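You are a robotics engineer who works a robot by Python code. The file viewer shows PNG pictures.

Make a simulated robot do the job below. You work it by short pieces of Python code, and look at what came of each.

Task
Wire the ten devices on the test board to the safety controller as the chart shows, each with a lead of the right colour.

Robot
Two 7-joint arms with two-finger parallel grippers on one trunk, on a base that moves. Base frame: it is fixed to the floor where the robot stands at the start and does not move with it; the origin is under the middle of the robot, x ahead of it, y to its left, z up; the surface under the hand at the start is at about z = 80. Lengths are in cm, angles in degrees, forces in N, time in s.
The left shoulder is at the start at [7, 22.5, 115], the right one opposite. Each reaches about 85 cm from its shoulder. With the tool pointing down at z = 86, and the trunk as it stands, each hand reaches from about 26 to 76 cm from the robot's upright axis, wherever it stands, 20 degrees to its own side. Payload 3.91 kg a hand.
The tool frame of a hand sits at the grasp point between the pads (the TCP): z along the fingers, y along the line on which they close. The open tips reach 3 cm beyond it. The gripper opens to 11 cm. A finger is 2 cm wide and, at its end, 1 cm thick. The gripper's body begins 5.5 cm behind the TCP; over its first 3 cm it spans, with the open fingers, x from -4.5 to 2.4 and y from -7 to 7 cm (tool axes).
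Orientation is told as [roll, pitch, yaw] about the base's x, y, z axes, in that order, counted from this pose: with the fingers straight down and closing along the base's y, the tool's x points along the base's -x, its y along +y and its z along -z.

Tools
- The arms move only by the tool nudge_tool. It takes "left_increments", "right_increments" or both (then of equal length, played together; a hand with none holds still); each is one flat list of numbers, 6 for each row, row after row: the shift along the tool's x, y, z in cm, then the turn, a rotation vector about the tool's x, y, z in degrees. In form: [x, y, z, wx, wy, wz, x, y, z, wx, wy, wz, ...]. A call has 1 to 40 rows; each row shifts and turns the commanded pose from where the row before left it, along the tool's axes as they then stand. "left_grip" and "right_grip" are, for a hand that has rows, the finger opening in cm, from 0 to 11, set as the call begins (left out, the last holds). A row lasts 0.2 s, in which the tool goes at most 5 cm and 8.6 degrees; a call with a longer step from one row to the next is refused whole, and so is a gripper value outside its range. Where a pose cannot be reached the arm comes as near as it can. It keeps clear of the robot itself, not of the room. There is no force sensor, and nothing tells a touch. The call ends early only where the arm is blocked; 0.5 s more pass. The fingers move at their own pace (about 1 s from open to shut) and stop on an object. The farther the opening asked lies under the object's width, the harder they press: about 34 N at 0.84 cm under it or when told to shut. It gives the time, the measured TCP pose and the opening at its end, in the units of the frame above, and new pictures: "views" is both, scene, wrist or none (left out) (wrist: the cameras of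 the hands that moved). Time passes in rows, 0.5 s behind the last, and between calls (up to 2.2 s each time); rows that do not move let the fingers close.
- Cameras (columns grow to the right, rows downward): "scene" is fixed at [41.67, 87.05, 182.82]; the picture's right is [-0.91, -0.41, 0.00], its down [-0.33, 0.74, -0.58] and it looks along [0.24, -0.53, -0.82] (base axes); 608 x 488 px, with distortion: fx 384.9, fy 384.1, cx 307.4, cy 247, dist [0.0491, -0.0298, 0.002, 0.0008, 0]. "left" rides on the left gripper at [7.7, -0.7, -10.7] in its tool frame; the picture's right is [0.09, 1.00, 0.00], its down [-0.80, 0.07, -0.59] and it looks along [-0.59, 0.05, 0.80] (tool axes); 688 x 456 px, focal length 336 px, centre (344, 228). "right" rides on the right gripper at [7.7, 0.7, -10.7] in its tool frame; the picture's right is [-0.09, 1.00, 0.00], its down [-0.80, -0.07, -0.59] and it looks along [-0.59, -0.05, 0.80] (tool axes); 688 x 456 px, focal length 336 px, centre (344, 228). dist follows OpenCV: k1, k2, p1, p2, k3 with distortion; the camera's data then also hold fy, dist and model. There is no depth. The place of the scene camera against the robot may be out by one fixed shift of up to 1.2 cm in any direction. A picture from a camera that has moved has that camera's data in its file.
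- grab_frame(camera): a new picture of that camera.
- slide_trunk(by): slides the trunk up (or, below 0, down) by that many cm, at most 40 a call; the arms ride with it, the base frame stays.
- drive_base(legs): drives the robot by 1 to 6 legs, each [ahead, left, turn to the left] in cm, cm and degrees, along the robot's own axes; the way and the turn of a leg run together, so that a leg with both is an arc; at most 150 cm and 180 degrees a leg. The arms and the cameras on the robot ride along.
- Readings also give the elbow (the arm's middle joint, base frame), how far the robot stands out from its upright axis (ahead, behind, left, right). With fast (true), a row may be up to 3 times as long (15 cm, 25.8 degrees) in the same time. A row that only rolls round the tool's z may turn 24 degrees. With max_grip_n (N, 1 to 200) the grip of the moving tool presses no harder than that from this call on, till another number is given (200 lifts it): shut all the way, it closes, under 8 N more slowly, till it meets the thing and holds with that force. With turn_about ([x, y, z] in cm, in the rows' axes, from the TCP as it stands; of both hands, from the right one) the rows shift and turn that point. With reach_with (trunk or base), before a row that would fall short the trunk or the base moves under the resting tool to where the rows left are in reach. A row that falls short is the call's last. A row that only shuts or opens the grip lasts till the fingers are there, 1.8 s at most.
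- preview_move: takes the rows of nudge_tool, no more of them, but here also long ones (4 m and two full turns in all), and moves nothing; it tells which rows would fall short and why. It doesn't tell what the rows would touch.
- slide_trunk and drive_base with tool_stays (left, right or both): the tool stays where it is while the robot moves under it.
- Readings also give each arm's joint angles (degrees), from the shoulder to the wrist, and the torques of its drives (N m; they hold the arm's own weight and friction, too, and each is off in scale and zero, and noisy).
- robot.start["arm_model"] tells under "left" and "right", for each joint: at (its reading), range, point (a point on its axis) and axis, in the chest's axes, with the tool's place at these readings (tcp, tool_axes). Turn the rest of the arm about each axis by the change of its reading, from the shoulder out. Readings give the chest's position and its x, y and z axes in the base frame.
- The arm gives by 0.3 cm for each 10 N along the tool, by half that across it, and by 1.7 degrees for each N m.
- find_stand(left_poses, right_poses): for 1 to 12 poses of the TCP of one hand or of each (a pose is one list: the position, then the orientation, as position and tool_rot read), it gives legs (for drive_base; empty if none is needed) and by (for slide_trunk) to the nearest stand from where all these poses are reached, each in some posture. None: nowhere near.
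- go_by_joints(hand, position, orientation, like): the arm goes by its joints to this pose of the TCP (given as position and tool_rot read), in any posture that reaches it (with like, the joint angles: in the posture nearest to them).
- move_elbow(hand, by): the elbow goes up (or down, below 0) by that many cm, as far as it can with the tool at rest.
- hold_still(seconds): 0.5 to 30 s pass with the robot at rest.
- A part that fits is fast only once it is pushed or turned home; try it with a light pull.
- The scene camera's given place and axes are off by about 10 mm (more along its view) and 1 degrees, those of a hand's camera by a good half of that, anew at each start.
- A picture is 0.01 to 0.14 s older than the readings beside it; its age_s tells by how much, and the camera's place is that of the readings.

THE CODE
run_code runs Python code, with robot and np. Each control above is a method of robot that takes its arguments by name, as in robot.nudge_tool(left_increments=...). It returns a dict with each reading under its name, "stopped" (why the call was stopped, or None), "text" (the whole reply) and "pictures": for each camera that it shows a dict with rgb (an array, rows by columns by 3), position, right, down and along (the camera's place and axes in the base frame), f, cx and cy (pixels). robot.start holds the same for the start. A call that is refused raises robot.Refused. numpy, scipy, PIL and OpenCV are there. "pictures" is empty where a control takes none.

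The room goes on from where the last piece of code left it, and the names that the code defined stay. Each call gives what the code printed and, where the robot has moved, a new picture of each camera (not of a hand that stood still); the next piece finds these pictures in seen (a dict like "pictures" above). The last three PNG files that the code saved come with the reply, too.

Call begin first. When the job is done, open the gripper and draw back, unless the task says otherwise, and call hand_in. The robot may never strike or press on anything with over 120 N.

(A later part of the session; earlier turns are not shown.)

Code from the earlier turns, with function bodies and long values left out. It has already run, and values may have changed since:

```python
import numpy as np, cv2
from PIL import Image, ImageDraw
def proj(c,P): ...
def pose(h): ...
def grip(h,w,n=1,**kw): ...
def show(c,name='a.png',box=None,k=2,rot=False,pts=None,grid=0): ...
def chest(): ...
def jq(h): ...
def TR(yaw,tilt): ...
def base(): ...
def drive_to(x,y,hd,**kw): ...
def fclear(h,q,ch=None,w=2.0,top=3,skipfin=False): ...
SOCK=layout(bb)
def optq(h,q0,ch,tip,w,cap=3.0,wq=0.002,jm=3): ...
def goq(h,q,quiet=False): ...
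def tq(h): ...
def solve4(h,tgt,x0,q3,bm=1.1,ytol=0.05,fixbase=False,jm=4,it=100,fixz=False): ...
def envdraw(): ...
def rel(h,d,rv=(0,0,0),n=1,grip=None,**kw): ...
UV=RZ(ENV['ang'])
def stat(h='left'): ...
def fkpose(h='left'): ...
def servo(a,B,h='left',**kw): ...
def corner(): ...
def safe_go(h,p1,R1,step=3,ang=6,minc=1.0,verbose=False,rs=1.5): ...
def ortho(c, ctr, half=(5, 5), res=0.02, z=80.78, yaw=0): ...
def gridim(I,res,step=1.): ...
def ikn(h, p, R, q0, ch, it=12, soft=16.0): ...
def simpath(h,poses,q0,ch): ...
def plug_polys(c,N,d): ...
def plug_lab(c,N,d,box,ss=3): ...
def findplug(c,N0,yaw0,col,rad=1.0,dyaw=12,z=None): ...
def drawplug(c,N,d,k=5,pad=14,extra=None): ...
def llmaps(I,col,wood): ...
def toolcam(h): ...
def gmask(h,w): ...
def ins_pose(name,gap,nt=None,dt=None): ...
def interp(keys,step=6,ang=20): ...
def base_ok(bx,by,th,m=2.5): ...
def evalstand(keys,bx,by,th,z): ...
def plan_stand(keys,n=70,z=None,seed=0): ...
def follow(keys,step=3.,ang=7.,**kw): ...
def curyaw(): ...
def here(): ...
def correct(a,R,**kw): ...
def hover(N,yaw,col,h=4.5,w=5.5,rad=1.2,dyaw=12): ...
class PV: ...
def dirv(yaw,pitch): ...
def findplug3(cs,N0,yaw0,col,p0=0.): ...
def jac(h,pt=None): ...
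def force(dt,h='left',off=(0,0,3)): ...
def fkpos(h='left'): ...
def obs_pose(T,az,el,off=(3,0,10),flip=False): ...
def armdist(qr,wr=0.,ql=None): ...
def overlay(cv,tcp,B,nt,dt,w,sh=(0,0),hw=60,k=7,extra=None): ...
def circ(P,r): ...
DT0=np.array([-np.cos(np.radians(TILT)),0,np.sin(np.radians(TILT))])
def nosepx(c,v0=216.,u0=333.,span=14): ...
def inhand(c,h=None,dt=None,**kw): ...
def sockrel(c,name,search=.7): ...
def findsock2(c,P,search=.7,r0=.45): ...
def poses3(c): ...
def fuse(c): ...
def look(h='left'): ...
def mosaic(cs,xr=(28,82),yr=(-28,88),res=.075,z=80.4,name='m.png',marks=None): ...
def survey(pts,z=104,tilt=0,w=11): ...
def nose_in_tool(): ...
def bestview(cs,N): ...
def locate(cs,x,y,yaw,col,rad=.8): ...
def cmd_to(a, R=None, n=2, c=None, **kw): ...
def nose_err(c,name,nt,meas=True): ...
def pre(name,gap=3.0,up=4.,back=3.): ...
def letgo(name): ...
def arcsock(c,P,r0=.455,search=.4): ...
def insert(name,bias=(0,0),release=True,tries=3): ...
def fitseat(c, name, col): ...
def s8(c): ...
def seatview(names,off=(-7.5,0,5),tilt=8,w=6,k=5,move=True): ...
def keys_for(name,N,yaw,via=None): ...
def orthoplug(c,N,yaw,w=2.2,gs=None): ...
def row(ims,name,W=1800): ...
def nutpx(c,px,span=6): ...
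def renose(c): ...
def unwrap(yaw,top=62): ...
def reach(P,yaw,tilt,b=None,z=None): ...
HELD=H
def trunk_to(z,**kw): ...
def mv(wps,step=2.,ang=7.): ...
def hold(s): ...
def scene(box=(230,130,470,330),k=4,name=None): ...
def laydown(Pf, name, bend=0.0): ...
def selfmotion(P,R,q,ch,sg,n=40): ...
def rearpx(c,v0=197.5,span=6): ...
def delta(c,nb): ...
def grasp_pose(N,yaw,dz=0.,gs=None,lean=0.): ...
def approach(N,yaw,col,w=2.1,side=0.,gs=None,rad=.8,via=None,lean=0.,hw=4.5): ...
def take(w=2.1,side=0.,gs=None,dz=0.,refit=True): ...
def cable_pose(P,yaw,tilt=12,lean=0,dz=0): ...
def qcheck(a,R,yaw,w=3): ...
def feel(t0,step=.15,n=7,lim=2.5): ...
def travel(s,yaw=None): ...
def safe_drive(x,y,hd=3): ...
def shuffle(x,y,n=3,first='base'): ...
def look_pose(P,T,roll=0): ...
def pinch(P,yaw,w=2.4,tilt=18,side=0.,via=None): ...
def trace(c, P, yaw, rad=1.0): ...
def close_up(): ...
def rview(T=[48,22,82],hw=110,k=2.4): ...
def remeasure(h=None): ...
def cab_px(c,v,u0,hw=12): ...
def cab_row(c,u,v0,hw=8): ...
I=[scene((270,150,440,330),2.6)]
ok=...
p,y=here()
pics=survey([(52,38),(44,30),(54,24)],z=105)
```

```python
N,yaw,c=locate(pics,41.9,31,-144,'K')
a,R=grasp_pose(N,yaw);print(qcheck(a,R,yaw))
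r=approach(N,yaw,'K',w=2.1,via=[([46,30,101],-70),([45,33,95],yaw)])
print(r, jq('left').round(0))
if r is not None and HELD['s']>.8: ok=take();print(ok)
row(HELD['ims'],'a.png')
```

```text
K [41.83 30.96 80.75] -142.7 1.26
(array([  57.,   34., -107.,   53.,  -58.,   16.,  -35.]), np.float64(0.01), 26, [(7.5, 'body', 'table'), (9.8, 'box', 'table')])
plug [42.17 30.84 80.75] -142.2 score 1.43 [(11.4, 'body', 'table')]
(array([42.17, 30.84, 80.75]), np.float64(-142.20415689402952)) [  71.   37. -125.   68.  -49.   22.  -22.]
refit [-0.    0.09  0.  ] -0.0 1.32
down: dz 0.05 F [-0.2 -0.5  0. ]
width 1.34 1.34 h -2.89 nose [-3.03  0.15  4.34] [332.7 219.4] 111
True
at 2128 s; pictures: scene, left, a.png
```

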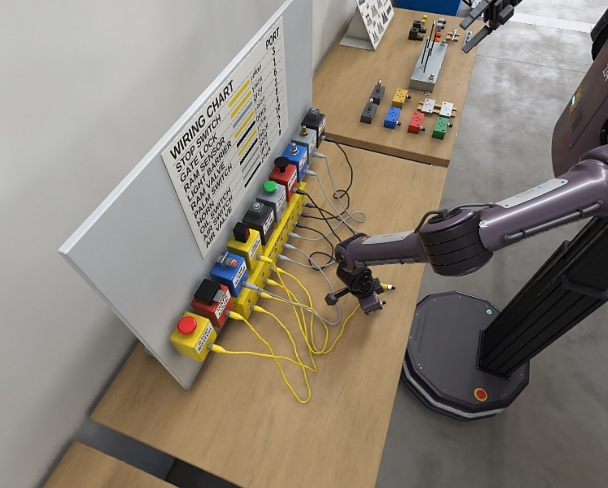

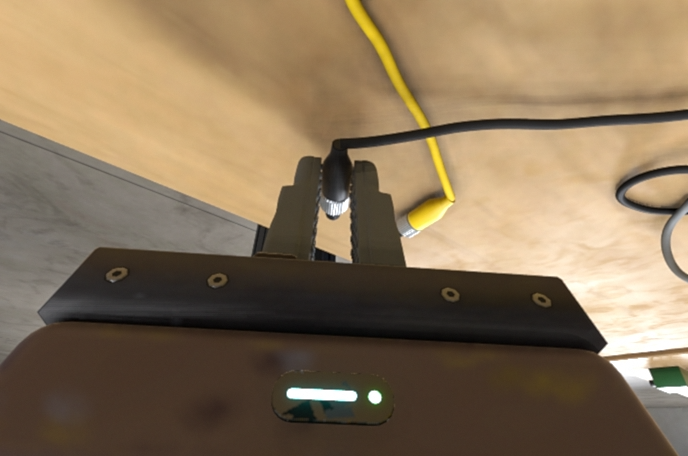

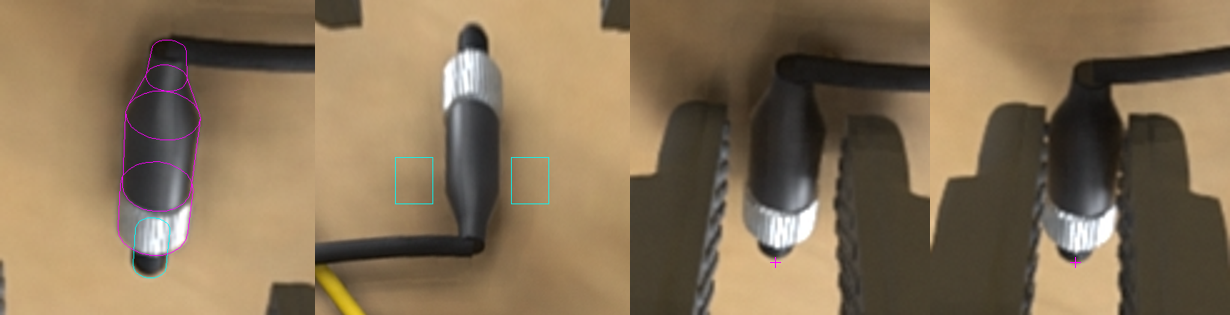

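```python
p,y=here()
ok=follow([(p,y),([47,32,98],y),([50,31,107],-90),([51,30,110],3)],step=3,ang=8);print(ok,jq('left').round(0));I=[rview(np.array([58,25,88.]),90)]
if ok:
    drive_to(14,7,3);I.append(rview(np.array([58,25,88.]),90))
    print(base(),pose('left')[0],look()['w'])
    a,R=ins_pose('D5',3.0,HELD['nt'],DT0);q,e=ikn('left',a,R,jq('left'),chest(),it=30);print(a,q.round(0),e,fclear('left',q)[:4])
row(I,'a.png')
```

```text
True [ 83.  64. -98. 120. -65. -28. 141.]
base [14.04  7.23  3.4 ]
[14.04  7.23  3.4 ] [ 59.22  33.14 109.78] 1.34
[ 69.79  31.11 101.49] [  76.   44. -101.   89.  -52.  -25.  129.] 0.0052169669304542145 [(5.4, 'fin', 'dev'), (5.4, 'box', 'dev'), (7.2, 'body', 'dev')]
at 2137 s; pictures: scene, right, left, a.png
```

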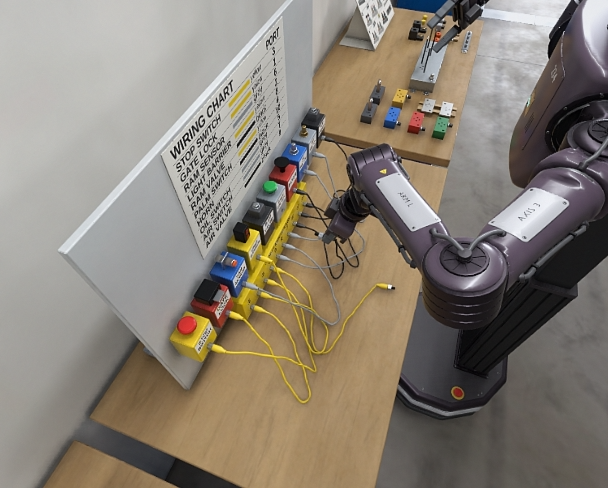

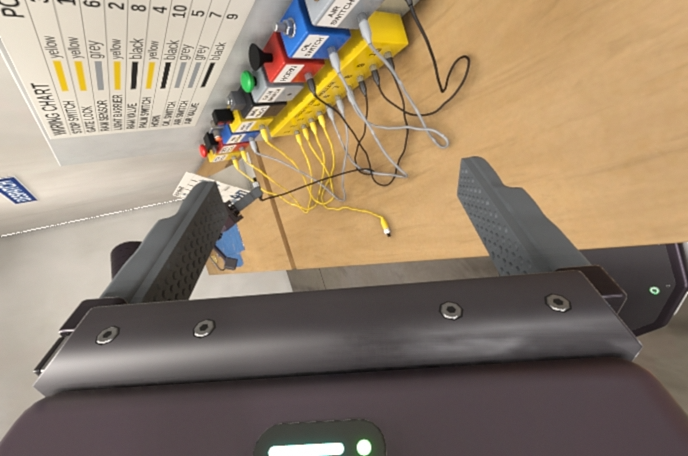

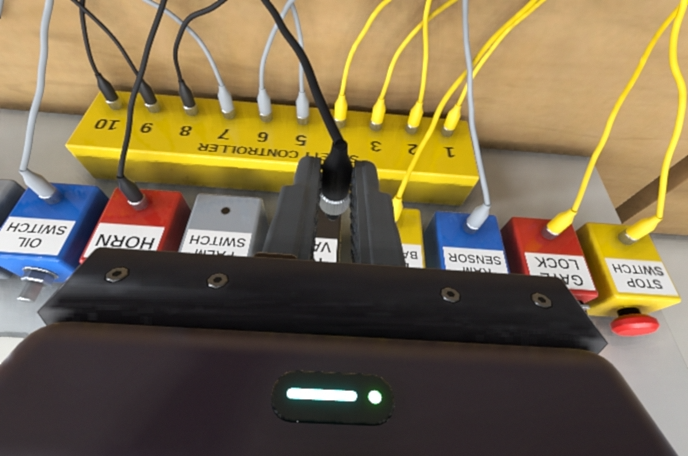

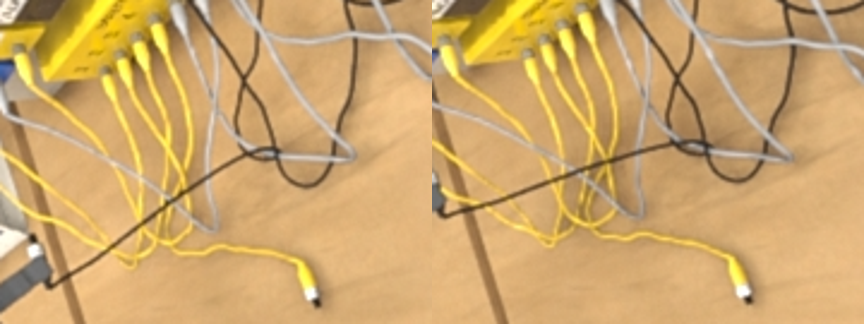

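```python
ok=pre('D5',up=2,back=4);print(ok)
c=look();r=renose(c);print(r,HELD['nt']);print(nose_err(c,'D5',HELD['nt']))
row([show(c,None,box=(255,90,415,260),k=3,pts=proj(c,[SOCK['D5']])),rview(np.array([62,24,88.]),90)],'a.png')
```

```text
True
(array([-3.01,  0.13,  4.37]), array([332.37, 218.91]), np.float64(-0.6077593251169531)) [-3.03  0.15  4.34]
(array([ 3.23,  0.15, -0.29]), True)
at 2140 s; pictures: scene, left, a.png
```

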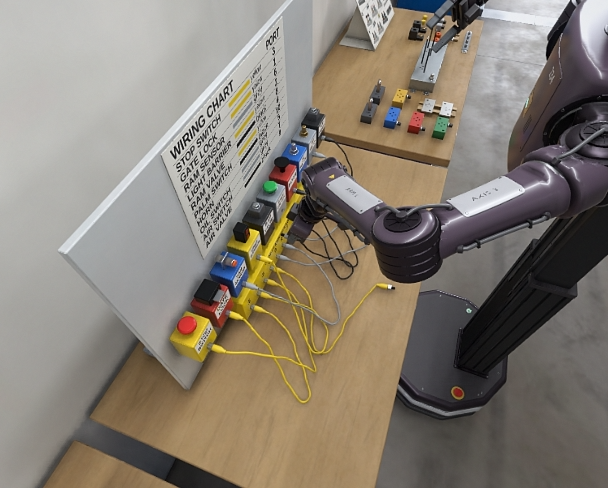

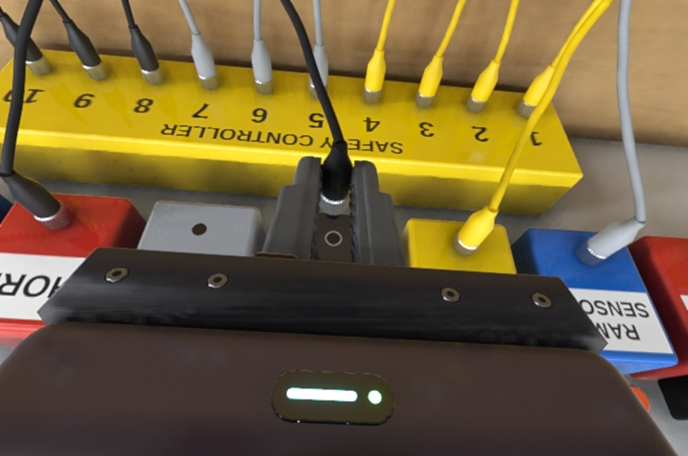

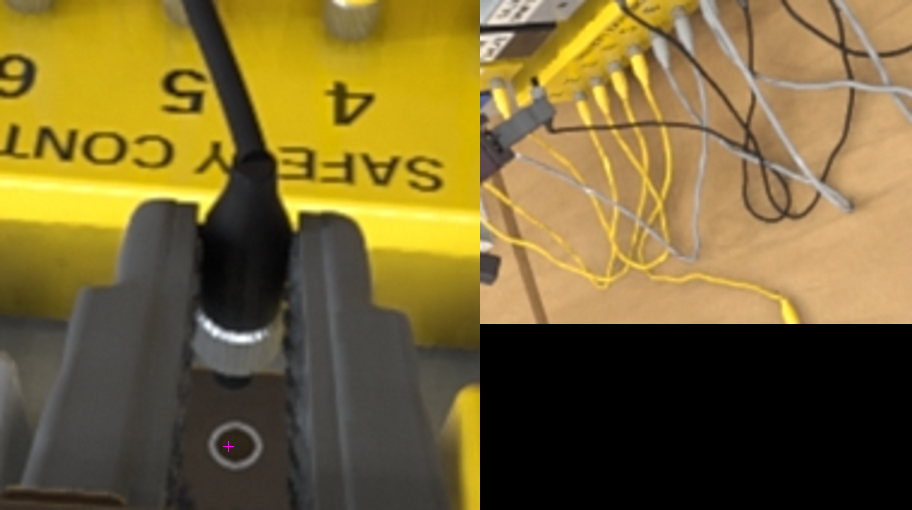

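```python
ok=insert('D5');print(ok);row(HELD['ims'],'a.png')
```

```text
e1 [ 3.23  0.17 -0.28] True pitch -0.2
e2 [ 1.93 -0.14  0.04] True -0.6
e3 [ 0.76  0.04 -0.09] (np.float64(0.008), 60)
 touch [-0.7 -0.3 -2.1] 0.28
 half [-5.8 -0.7 -0.2] 0.65
 home [-15.6  -1.4   0. ] 1.18
 slack [-3.3 -0.4 -0.9] 1.19
 pull [ 3.2  0.7 -1.2] 1.19
 press [-13.2  -1.9  -2.1] 1.14 rest [-1.  -0.4 -2.3] 1.14 OK
True
at 2150 s; pictures: scene, left, a.png
```

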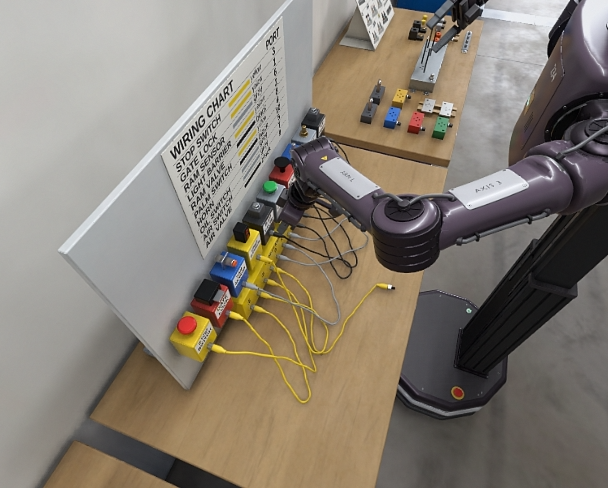

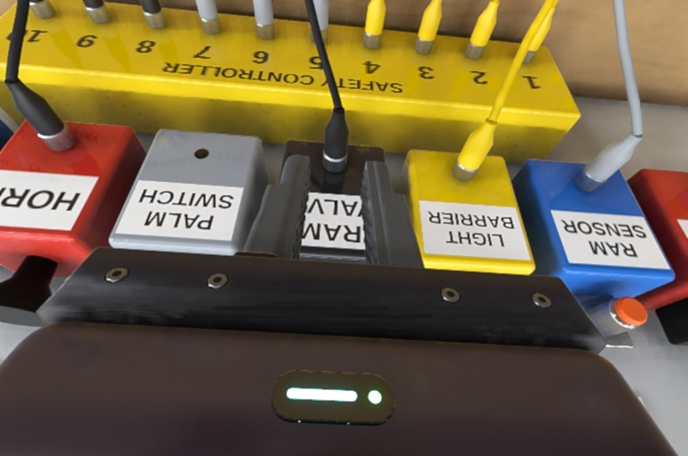

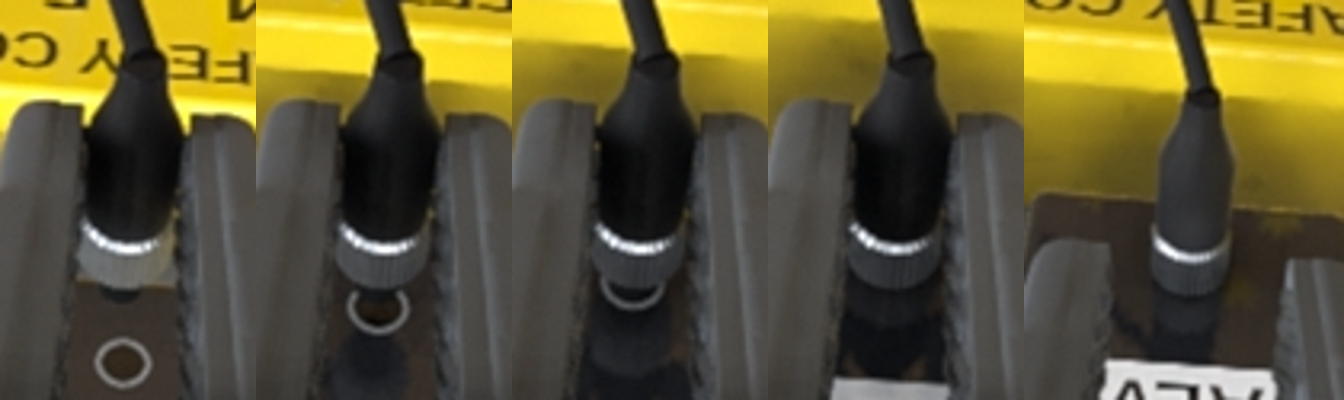

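```python
p,y=here()
print(follow([(p,y),([63,31,110],3)],step=3))
travel([0,6,-3,3,143])
pics=survey([(44,24)],z=105)
N,yaw,c=locate(pics,40.7,24.2,-172,'Y')
a,R=grasp_pose(N,yaw);print(qcheck(a,R,yaw))
r=approach(N,yaw,'Y',w=2.1,via=[([45,24,102],-80),([44.5,24.5,96],yaw)])
print(r, jq('left').round(0))
row(HELD['ims'],'a.png')
```

```text
True
base [ 5.83 -3.35  3.3 ]
Y [40.77 23.98 80.75] -169.6 1.47
(array([  58.,   26., -108.,   48.,  -66.,   10.,  -58.]), np.float64(0.0), 18, [(7.5, 'body', 'table'), (9.7, 'box', 'table')])
plug [40.96 23.84 80.75] -169.0 score 1.47 [(11.4, 'body', 'table')]
(array([40.96, 23.84, 80.75]), np.float64(-169.0484129695561)) [  71.   29. -125.   63.  -58.   18.  -45.]
at 2165 s; pictures: scene, right, left, a.png
```

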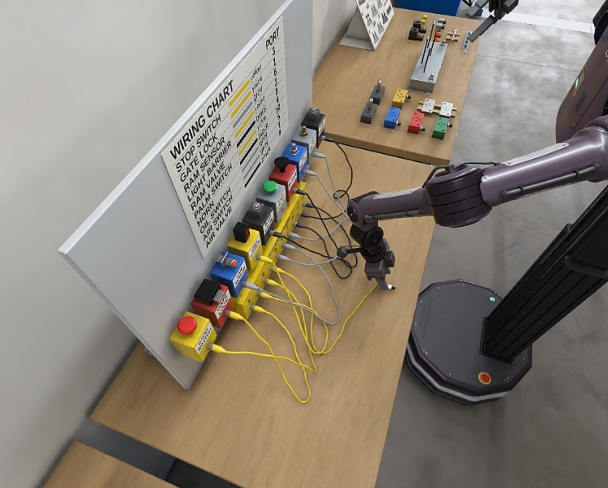

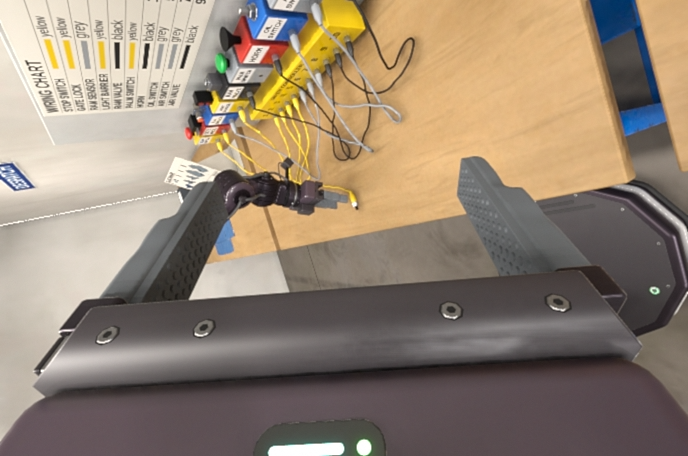

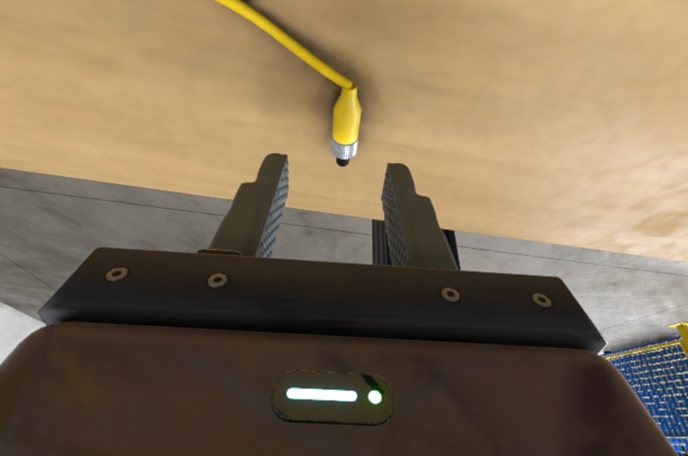

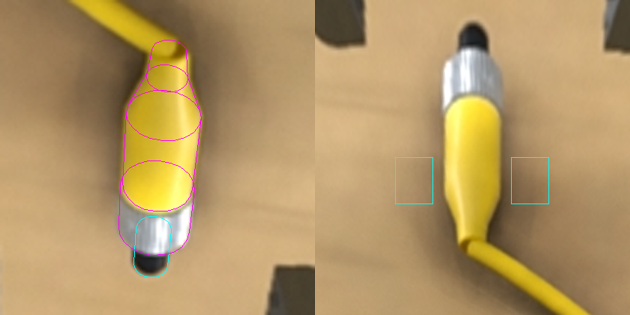

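```python
ok=take();print(ok);I=HELD['ims'][2:]
if ok:
    travel_ok=None
    p,y=here();ok=follow([(p,y),([43,17,87],-140),([42,11,87],-125)],step=2,ang=7);print(ok,look()['w'])
    I.append(scene((250,220,420,400),3))
row(I,'a.png')
```

```text
refit [-0.07  0.06  0.  ] 0.5 1.26
down: dz 0.1 F [ 0.3 -0.2  0.8]
width 1.34 1.34 h -2.95 nose [-2.97  0.12  4.38] [332.3 218.2] 149
True
True 1.34
at 2172 s; pictures: scene, left, a.png
```

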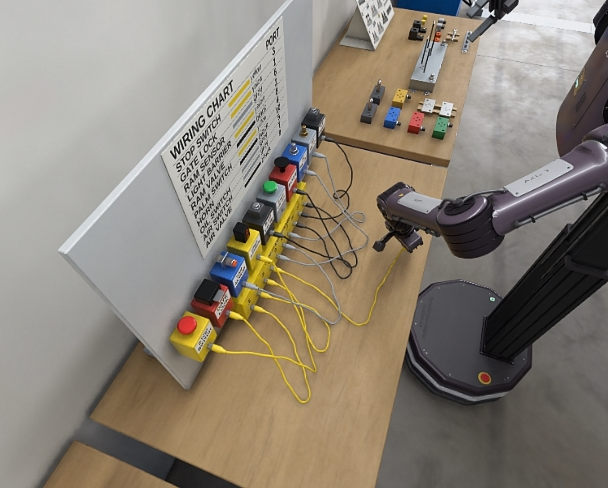

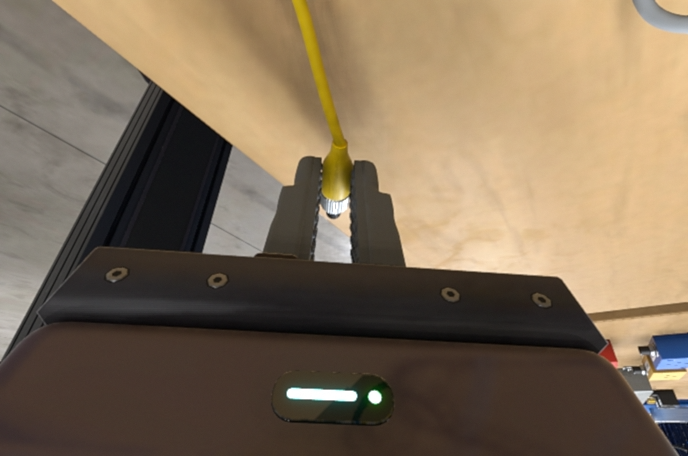

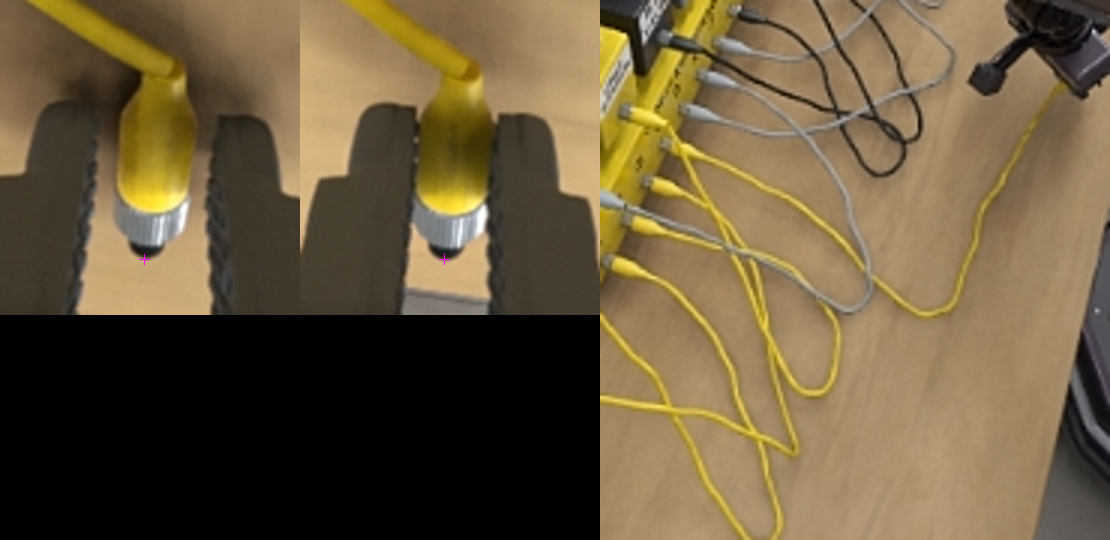

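```python
p,y=here()
ok=follow([(p,y),([45,17,97],-110),([50,22,108],3)],step=3,ang=8);print(ok,jq('left').round(0))
if ok:
    drive_to(14,-2,3);print(base(),pose('left')[0],look()['w'])
    a,R=ins_pose('D6',3.0,HELD['nt'],DT0);q,e=ikn('left',a,R,jq('left'),chest(),it=30);print(a,q.round(0),e,fclear('left',q)[:4])
    ok=pre('D6',up=2,back=4);print(ok)
    c=look();r=renose(c);print(r,HELD['nt']);print(nose_err(c,'D6',HELD['nt']))
    row([show(c,None,box=(255,90,415,260),k=3,pts=proj(c,[SOCK['D6']])),rview(np.array([62,28,88.]),90),scene((240,200,400,380),3)],'a.png')
```

```text
True [ 63.  62. -80. 118. -68. -34. 137.]
base [13.95 -1.53  3.1 ]
[13.95 -1.53  3.1 ] [ 58.19  23.39 107.91] 1.34
[ 70.3   22.55 101.55] [ 63.  44. -82.  85. -57. -31. 120.] 0.01739351792077124 [(5.3, 'fin', 'dev'), (5.4, 'box', 'dev'), (7.2, 'body', 'dev')]
True
(array([-2.97,  0.13,  4.38]), array([332.39, 218.26]), np.float64(0.04485730112803287)) [-2.97  0.12  4.38]
(array([ 3.24,  0.12, -0.27]), True)
at 2182 s; pictures: scene, right, left, a.png
```

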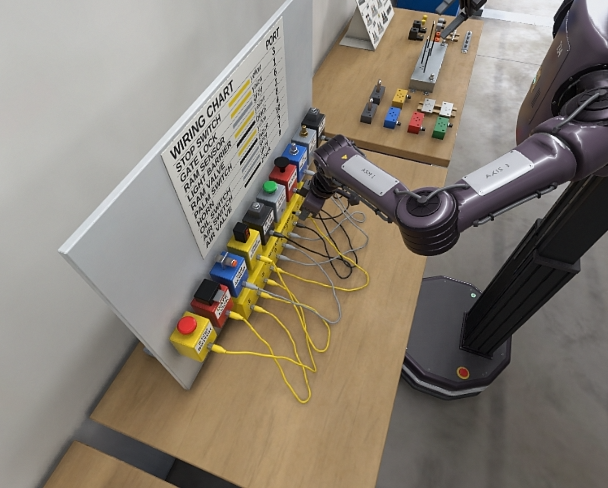

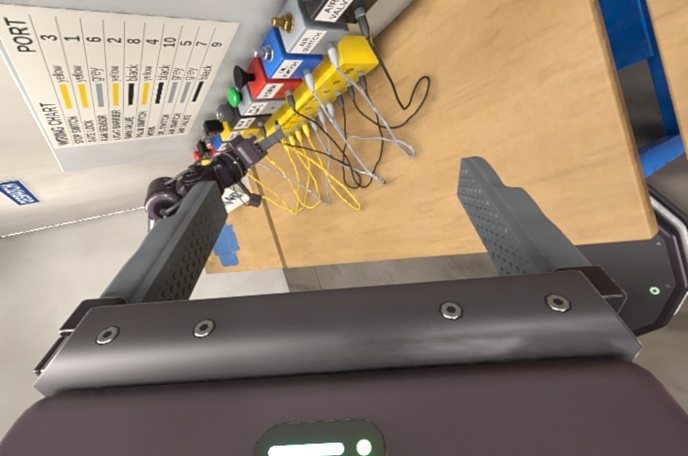

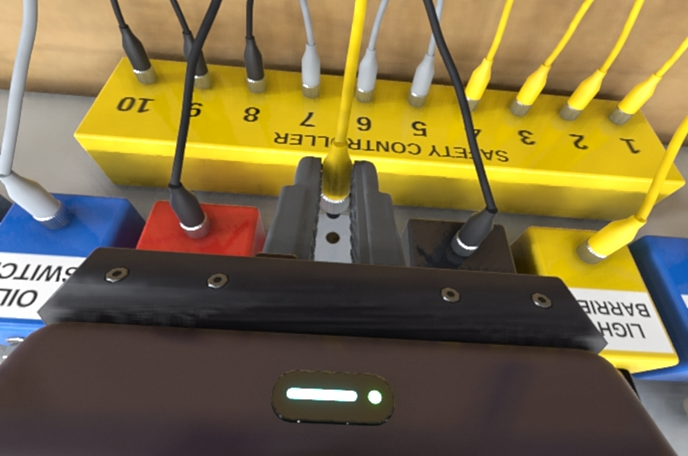

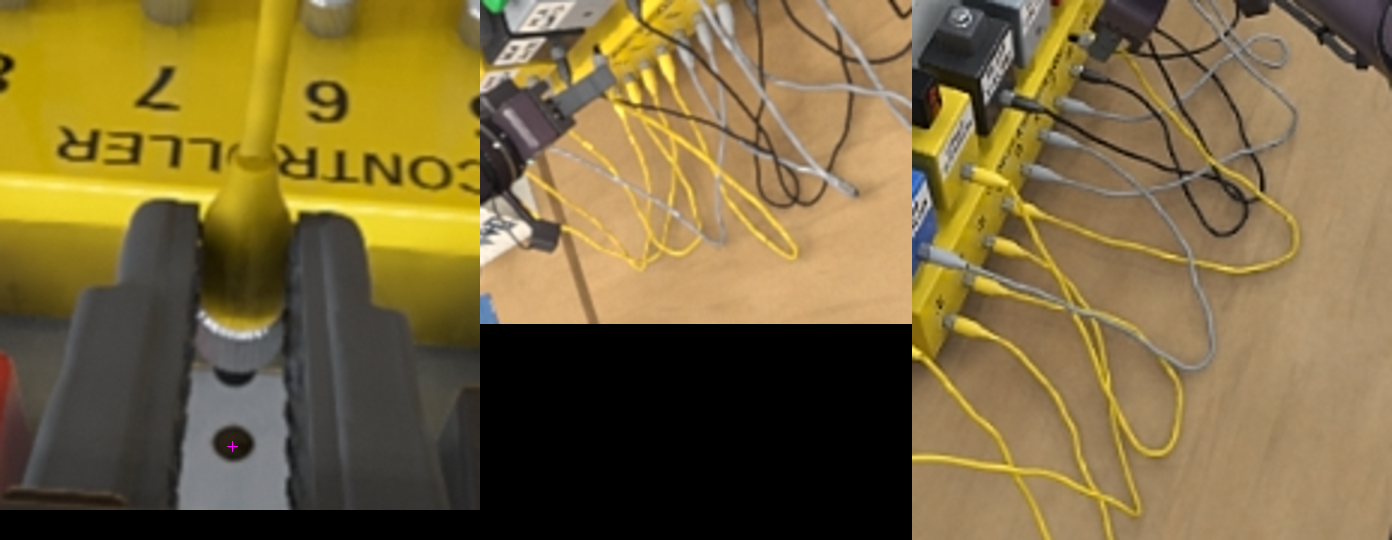

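```python
ok=insert('D6');print(ok);row(HELD['ims'],'a.png')
```

```text
e1 [ 3.24  0.11 -0.27] True pitch 0.0
e2 [2.07 0.07 0.  ] True 0.1
e3 [ 0.76 -0.02  0.04] (np.float64(0.007), 60)
 touch [-2.5 -0.5 -0.6] 0.38
 half [-6.1 -0.8 -1.4] 0.65
 home [-15.   -1.8  -1.3] 1.17
 slack [-5.9 -0.8 -1.2] 1.17
 pull [-1.  -0.9 -1.2] 1.14
 pull [ 5.9 -0.3 -1.8] 1.12
 press [-14.8  -2.2  -1.7] 1.06 rest [-3.1 -1.  -1.1] 1.2 OK
True
at 2194 s; pictures: scene, left, a.png
```

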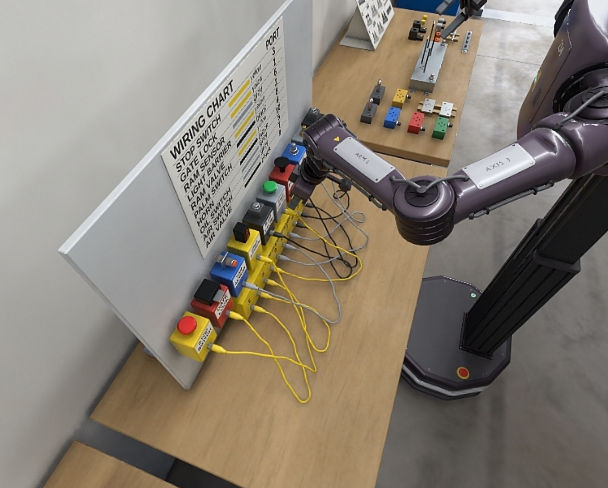

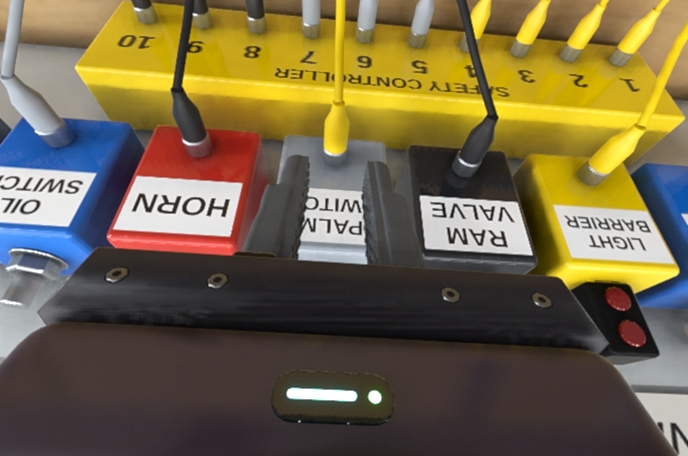

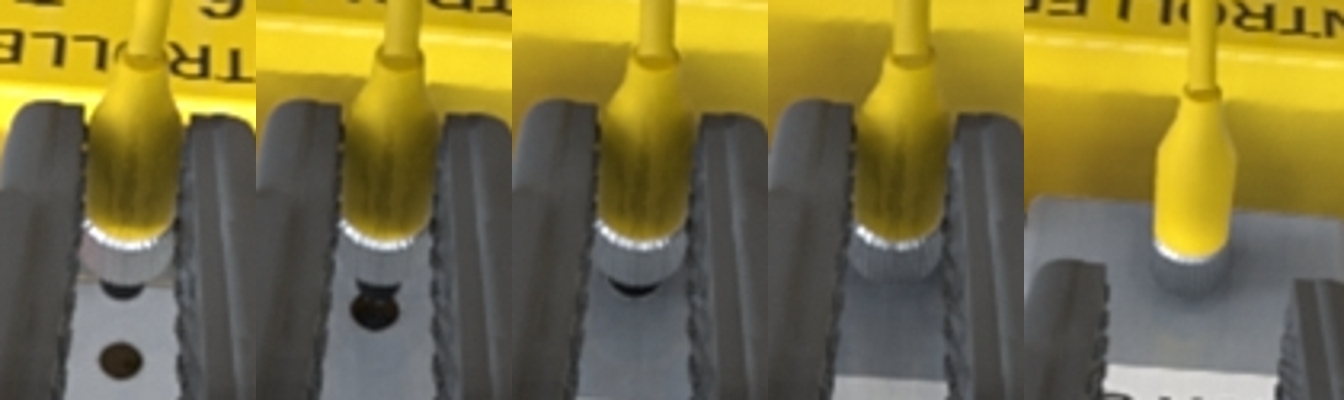

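```python
p,y=here()
print(follow([(p,y),([65,22.5,109],3)],step=3));grip('left',9)
V=[]
for yy in (-1,14,31,48,62):
    b=base()
    if abs(yy-25-b[1])>3:
        safe_drive(12,yy-24,3)
    ref=np.mean([SOCK[n] for n in SOCK if n[0]=='D' and abs(SOCK[n][1]-yy)<9],0)
    T=np.array([ref[0]-8.5,yy,107.]);R=TR(3,10);q,e=ikn('left',T,R,jq('left'),chest(),it=30);cl=fclear('left',q,w=9)[0]
    if cl[0]<2 or e>.3: print('skip',yy,cl,e);continue
    ok=mv([(T,R)],step=2.5);V.append(look());print(yy,ok,cl)
    mv([(T+[-3,0,2],R)],step=2.5)
def crop(n,k=4.5,hw=30):
    S=SOCK[n];best=None
    for c in V:
        u=proj(c,S-UV[:,0]*1.5);d=abs(c['position'][1]-S[1])
        if 25<u[0]<660 and 12<u[1]<235 and (best is None or d<best[0]): best=(d,c,u)
    if best is None: return None
    _,c,u=best;hw=30 if n[0]=='D' else 18;b=np.round([u[0]-hw,u[1]-hw*1.2,u[0]+hw,u[1]+hw*1.2]);I=show(c,None,box=b,k=150/hw);ImageDraw.Draw(I).text((4,4),n,fill=(255,0,255));return I
row([crop(f'D{i}') for i in range(10,0,-1)],'a.png',1500);row([crop(f'P{i}') for i in range(10,0,-1)],'b.png',1500)
row([Image.fromarray(c['rgb'][:300]) for c in V],'c.png',1400)
```

```text
True
base [ 12.07 -24.8    3.2 ]
-1 True (7.0, 'fin', 'dev')
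base [ 12.15 -10.42   3.5 ]
14 True (6.6, 'fin', 'dev')
base [11.45  7.34  3.4 ]
31 True (6.6, 'fin', 'dev')
base [12.22 23.64  3.2 ]
48 True (6.7, 'fin', 'dev')
base [11.92 38.05  2.8 ]
62 True (6.8, 'fin', 'dev')
at 2219 s; pictures: scene, right, left, a.png, b.png, c.png
```

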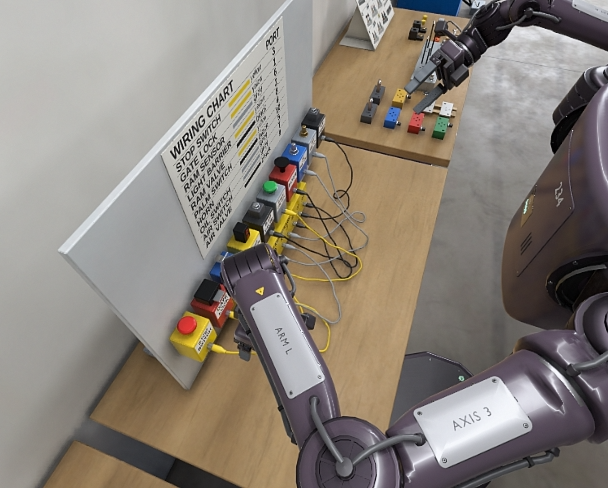

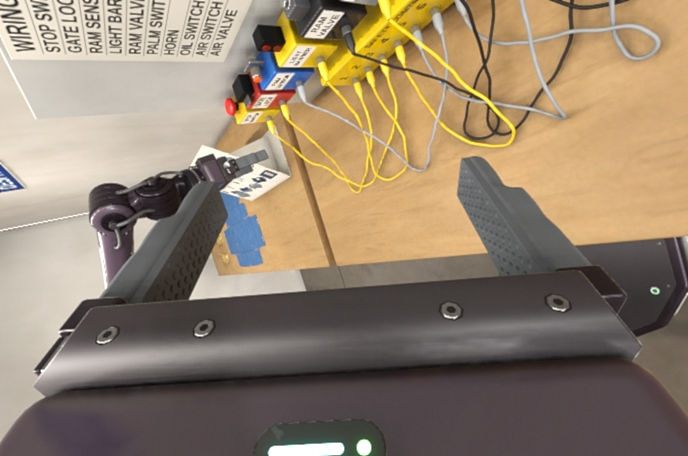

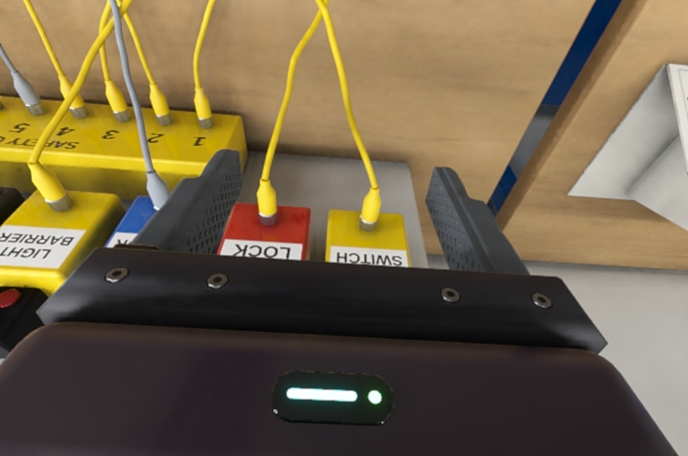

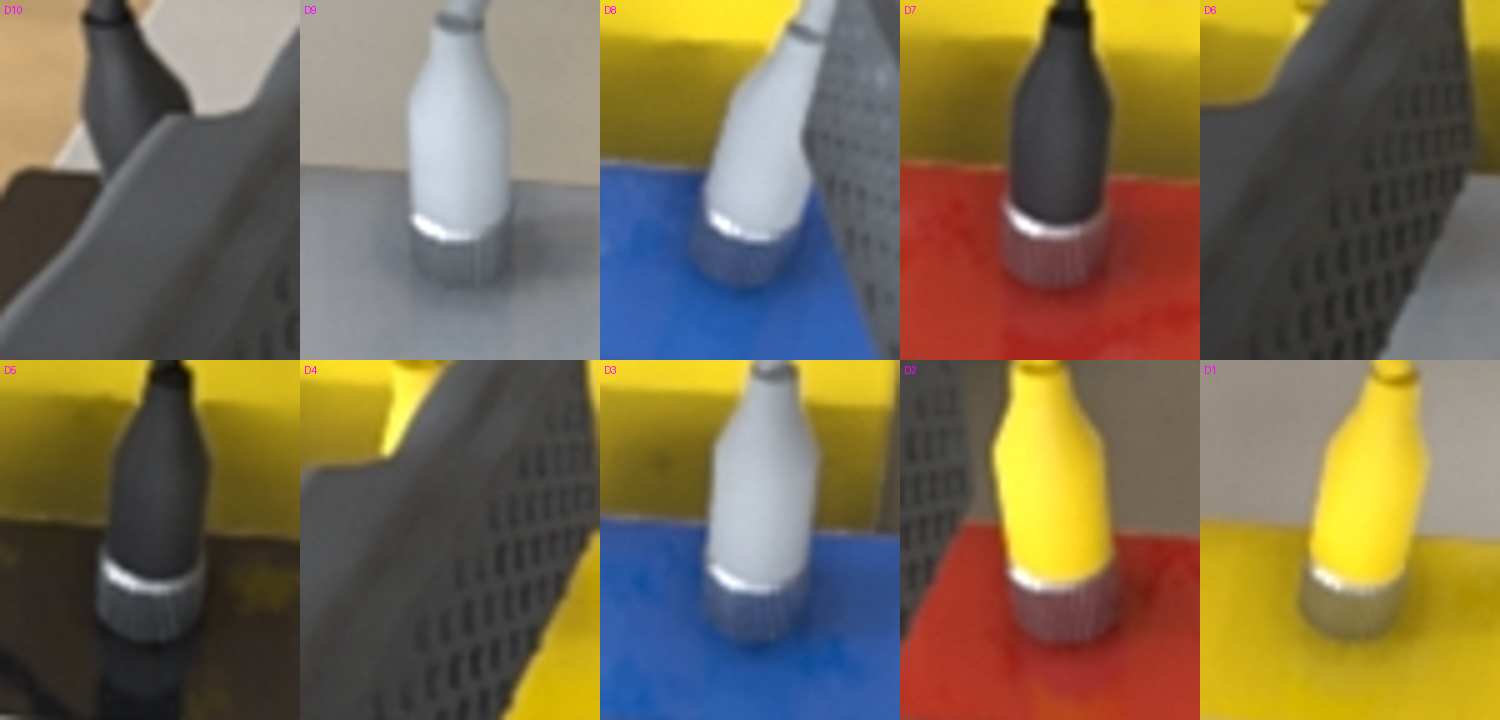

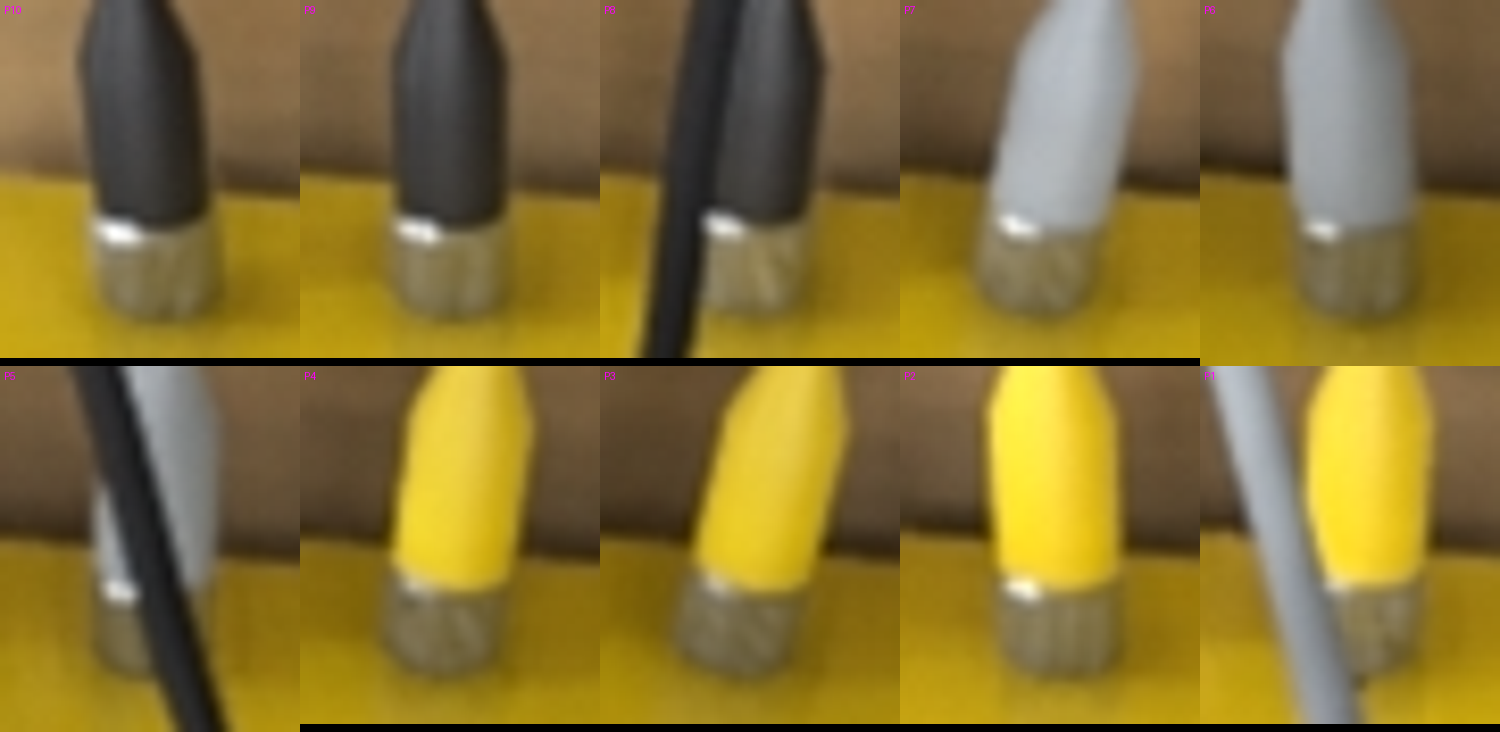

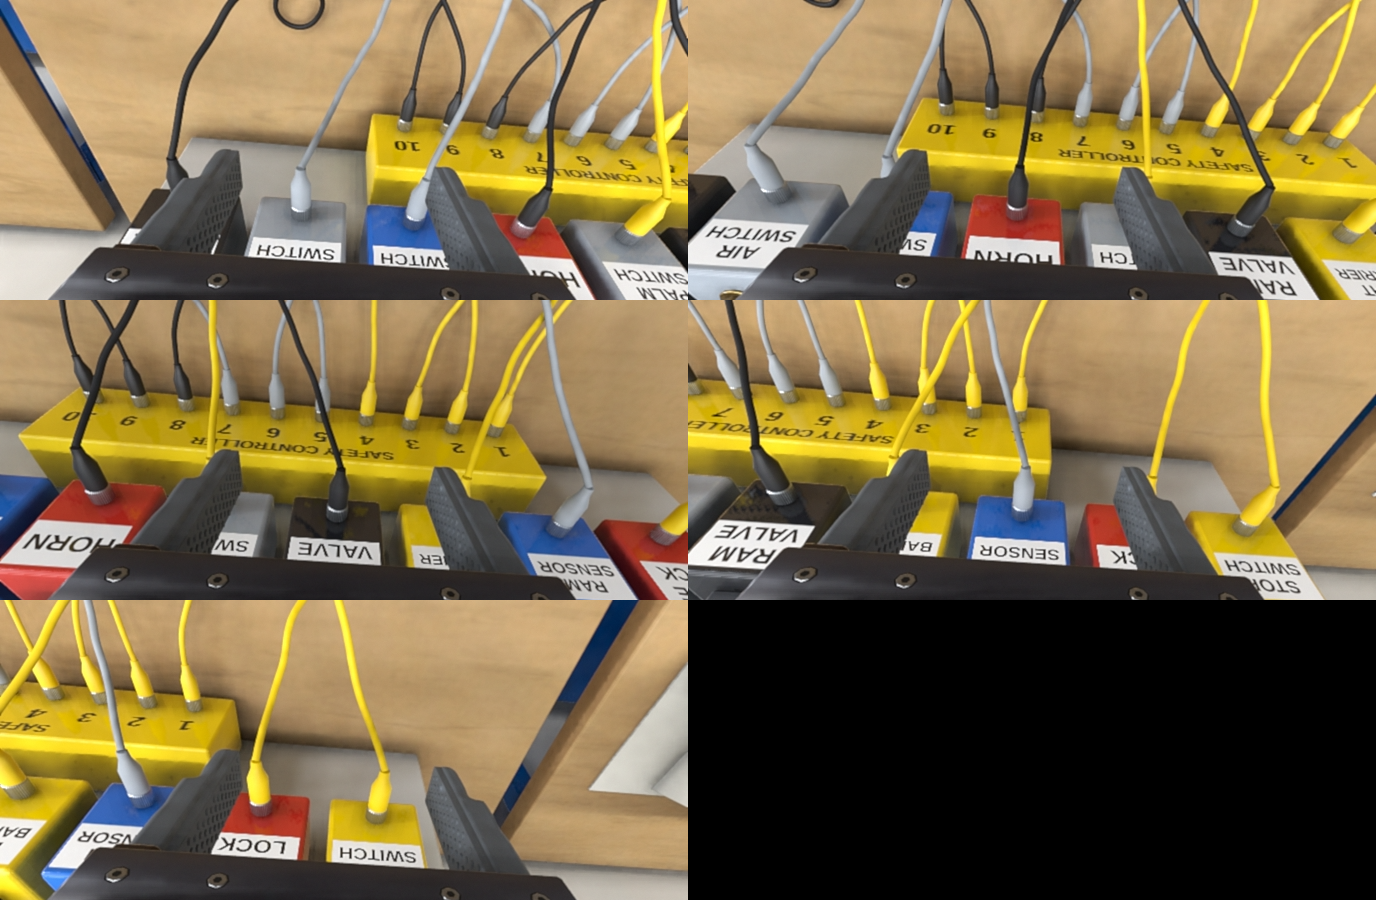

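```python
I=[]
for n in ('D4','D6','D10'):
    S=SOCK[n];safe_drive(12,S[1]-24,3)
    T=np.array([S[0]-7.5,S[1],106.5]);R=TR(3,6);q,e=ikn('left',T,R,jq('left'),chest(),it=30);cl=fclear('left',q,w=9)[0]
    if cl[0]<2 or e>.3: print('skip',n,cl,e);continue
    ok=mv([(T,R)],step=2.5);V=[look()];I.append(crop(n));print(n,ok,cl);mv([(T+[-5,0,3],R)],step=2.5)
row(I,'a.png')
safe_drive(4,6,3)
ok=mv([(np.array([52,30,118.]),TR(3,30)),(np.array([52,30,122.]),TR(3,55))],step=2.5);grip('left',11);c=look();print(ok)
Image.fromarray(c['rgb']).rotate(180).resize((1376,912),Image.LANCZOS).save('b.png')
```

```text
base [12.3  16.28  2.4 ]
D4 True (5.5, 'box', 'dev')
base [12.06 -1.1   3.6 ]
D6 True (5.5, 'box', 'dev')
base [ 11.42 -34.98   2.8 ]
D10 True (5.5, 'box', 'dev')
base [4.32 5.26 2.5 ]
True
at 2239 s; pictures: scene, right, left, a.png, b.png
```

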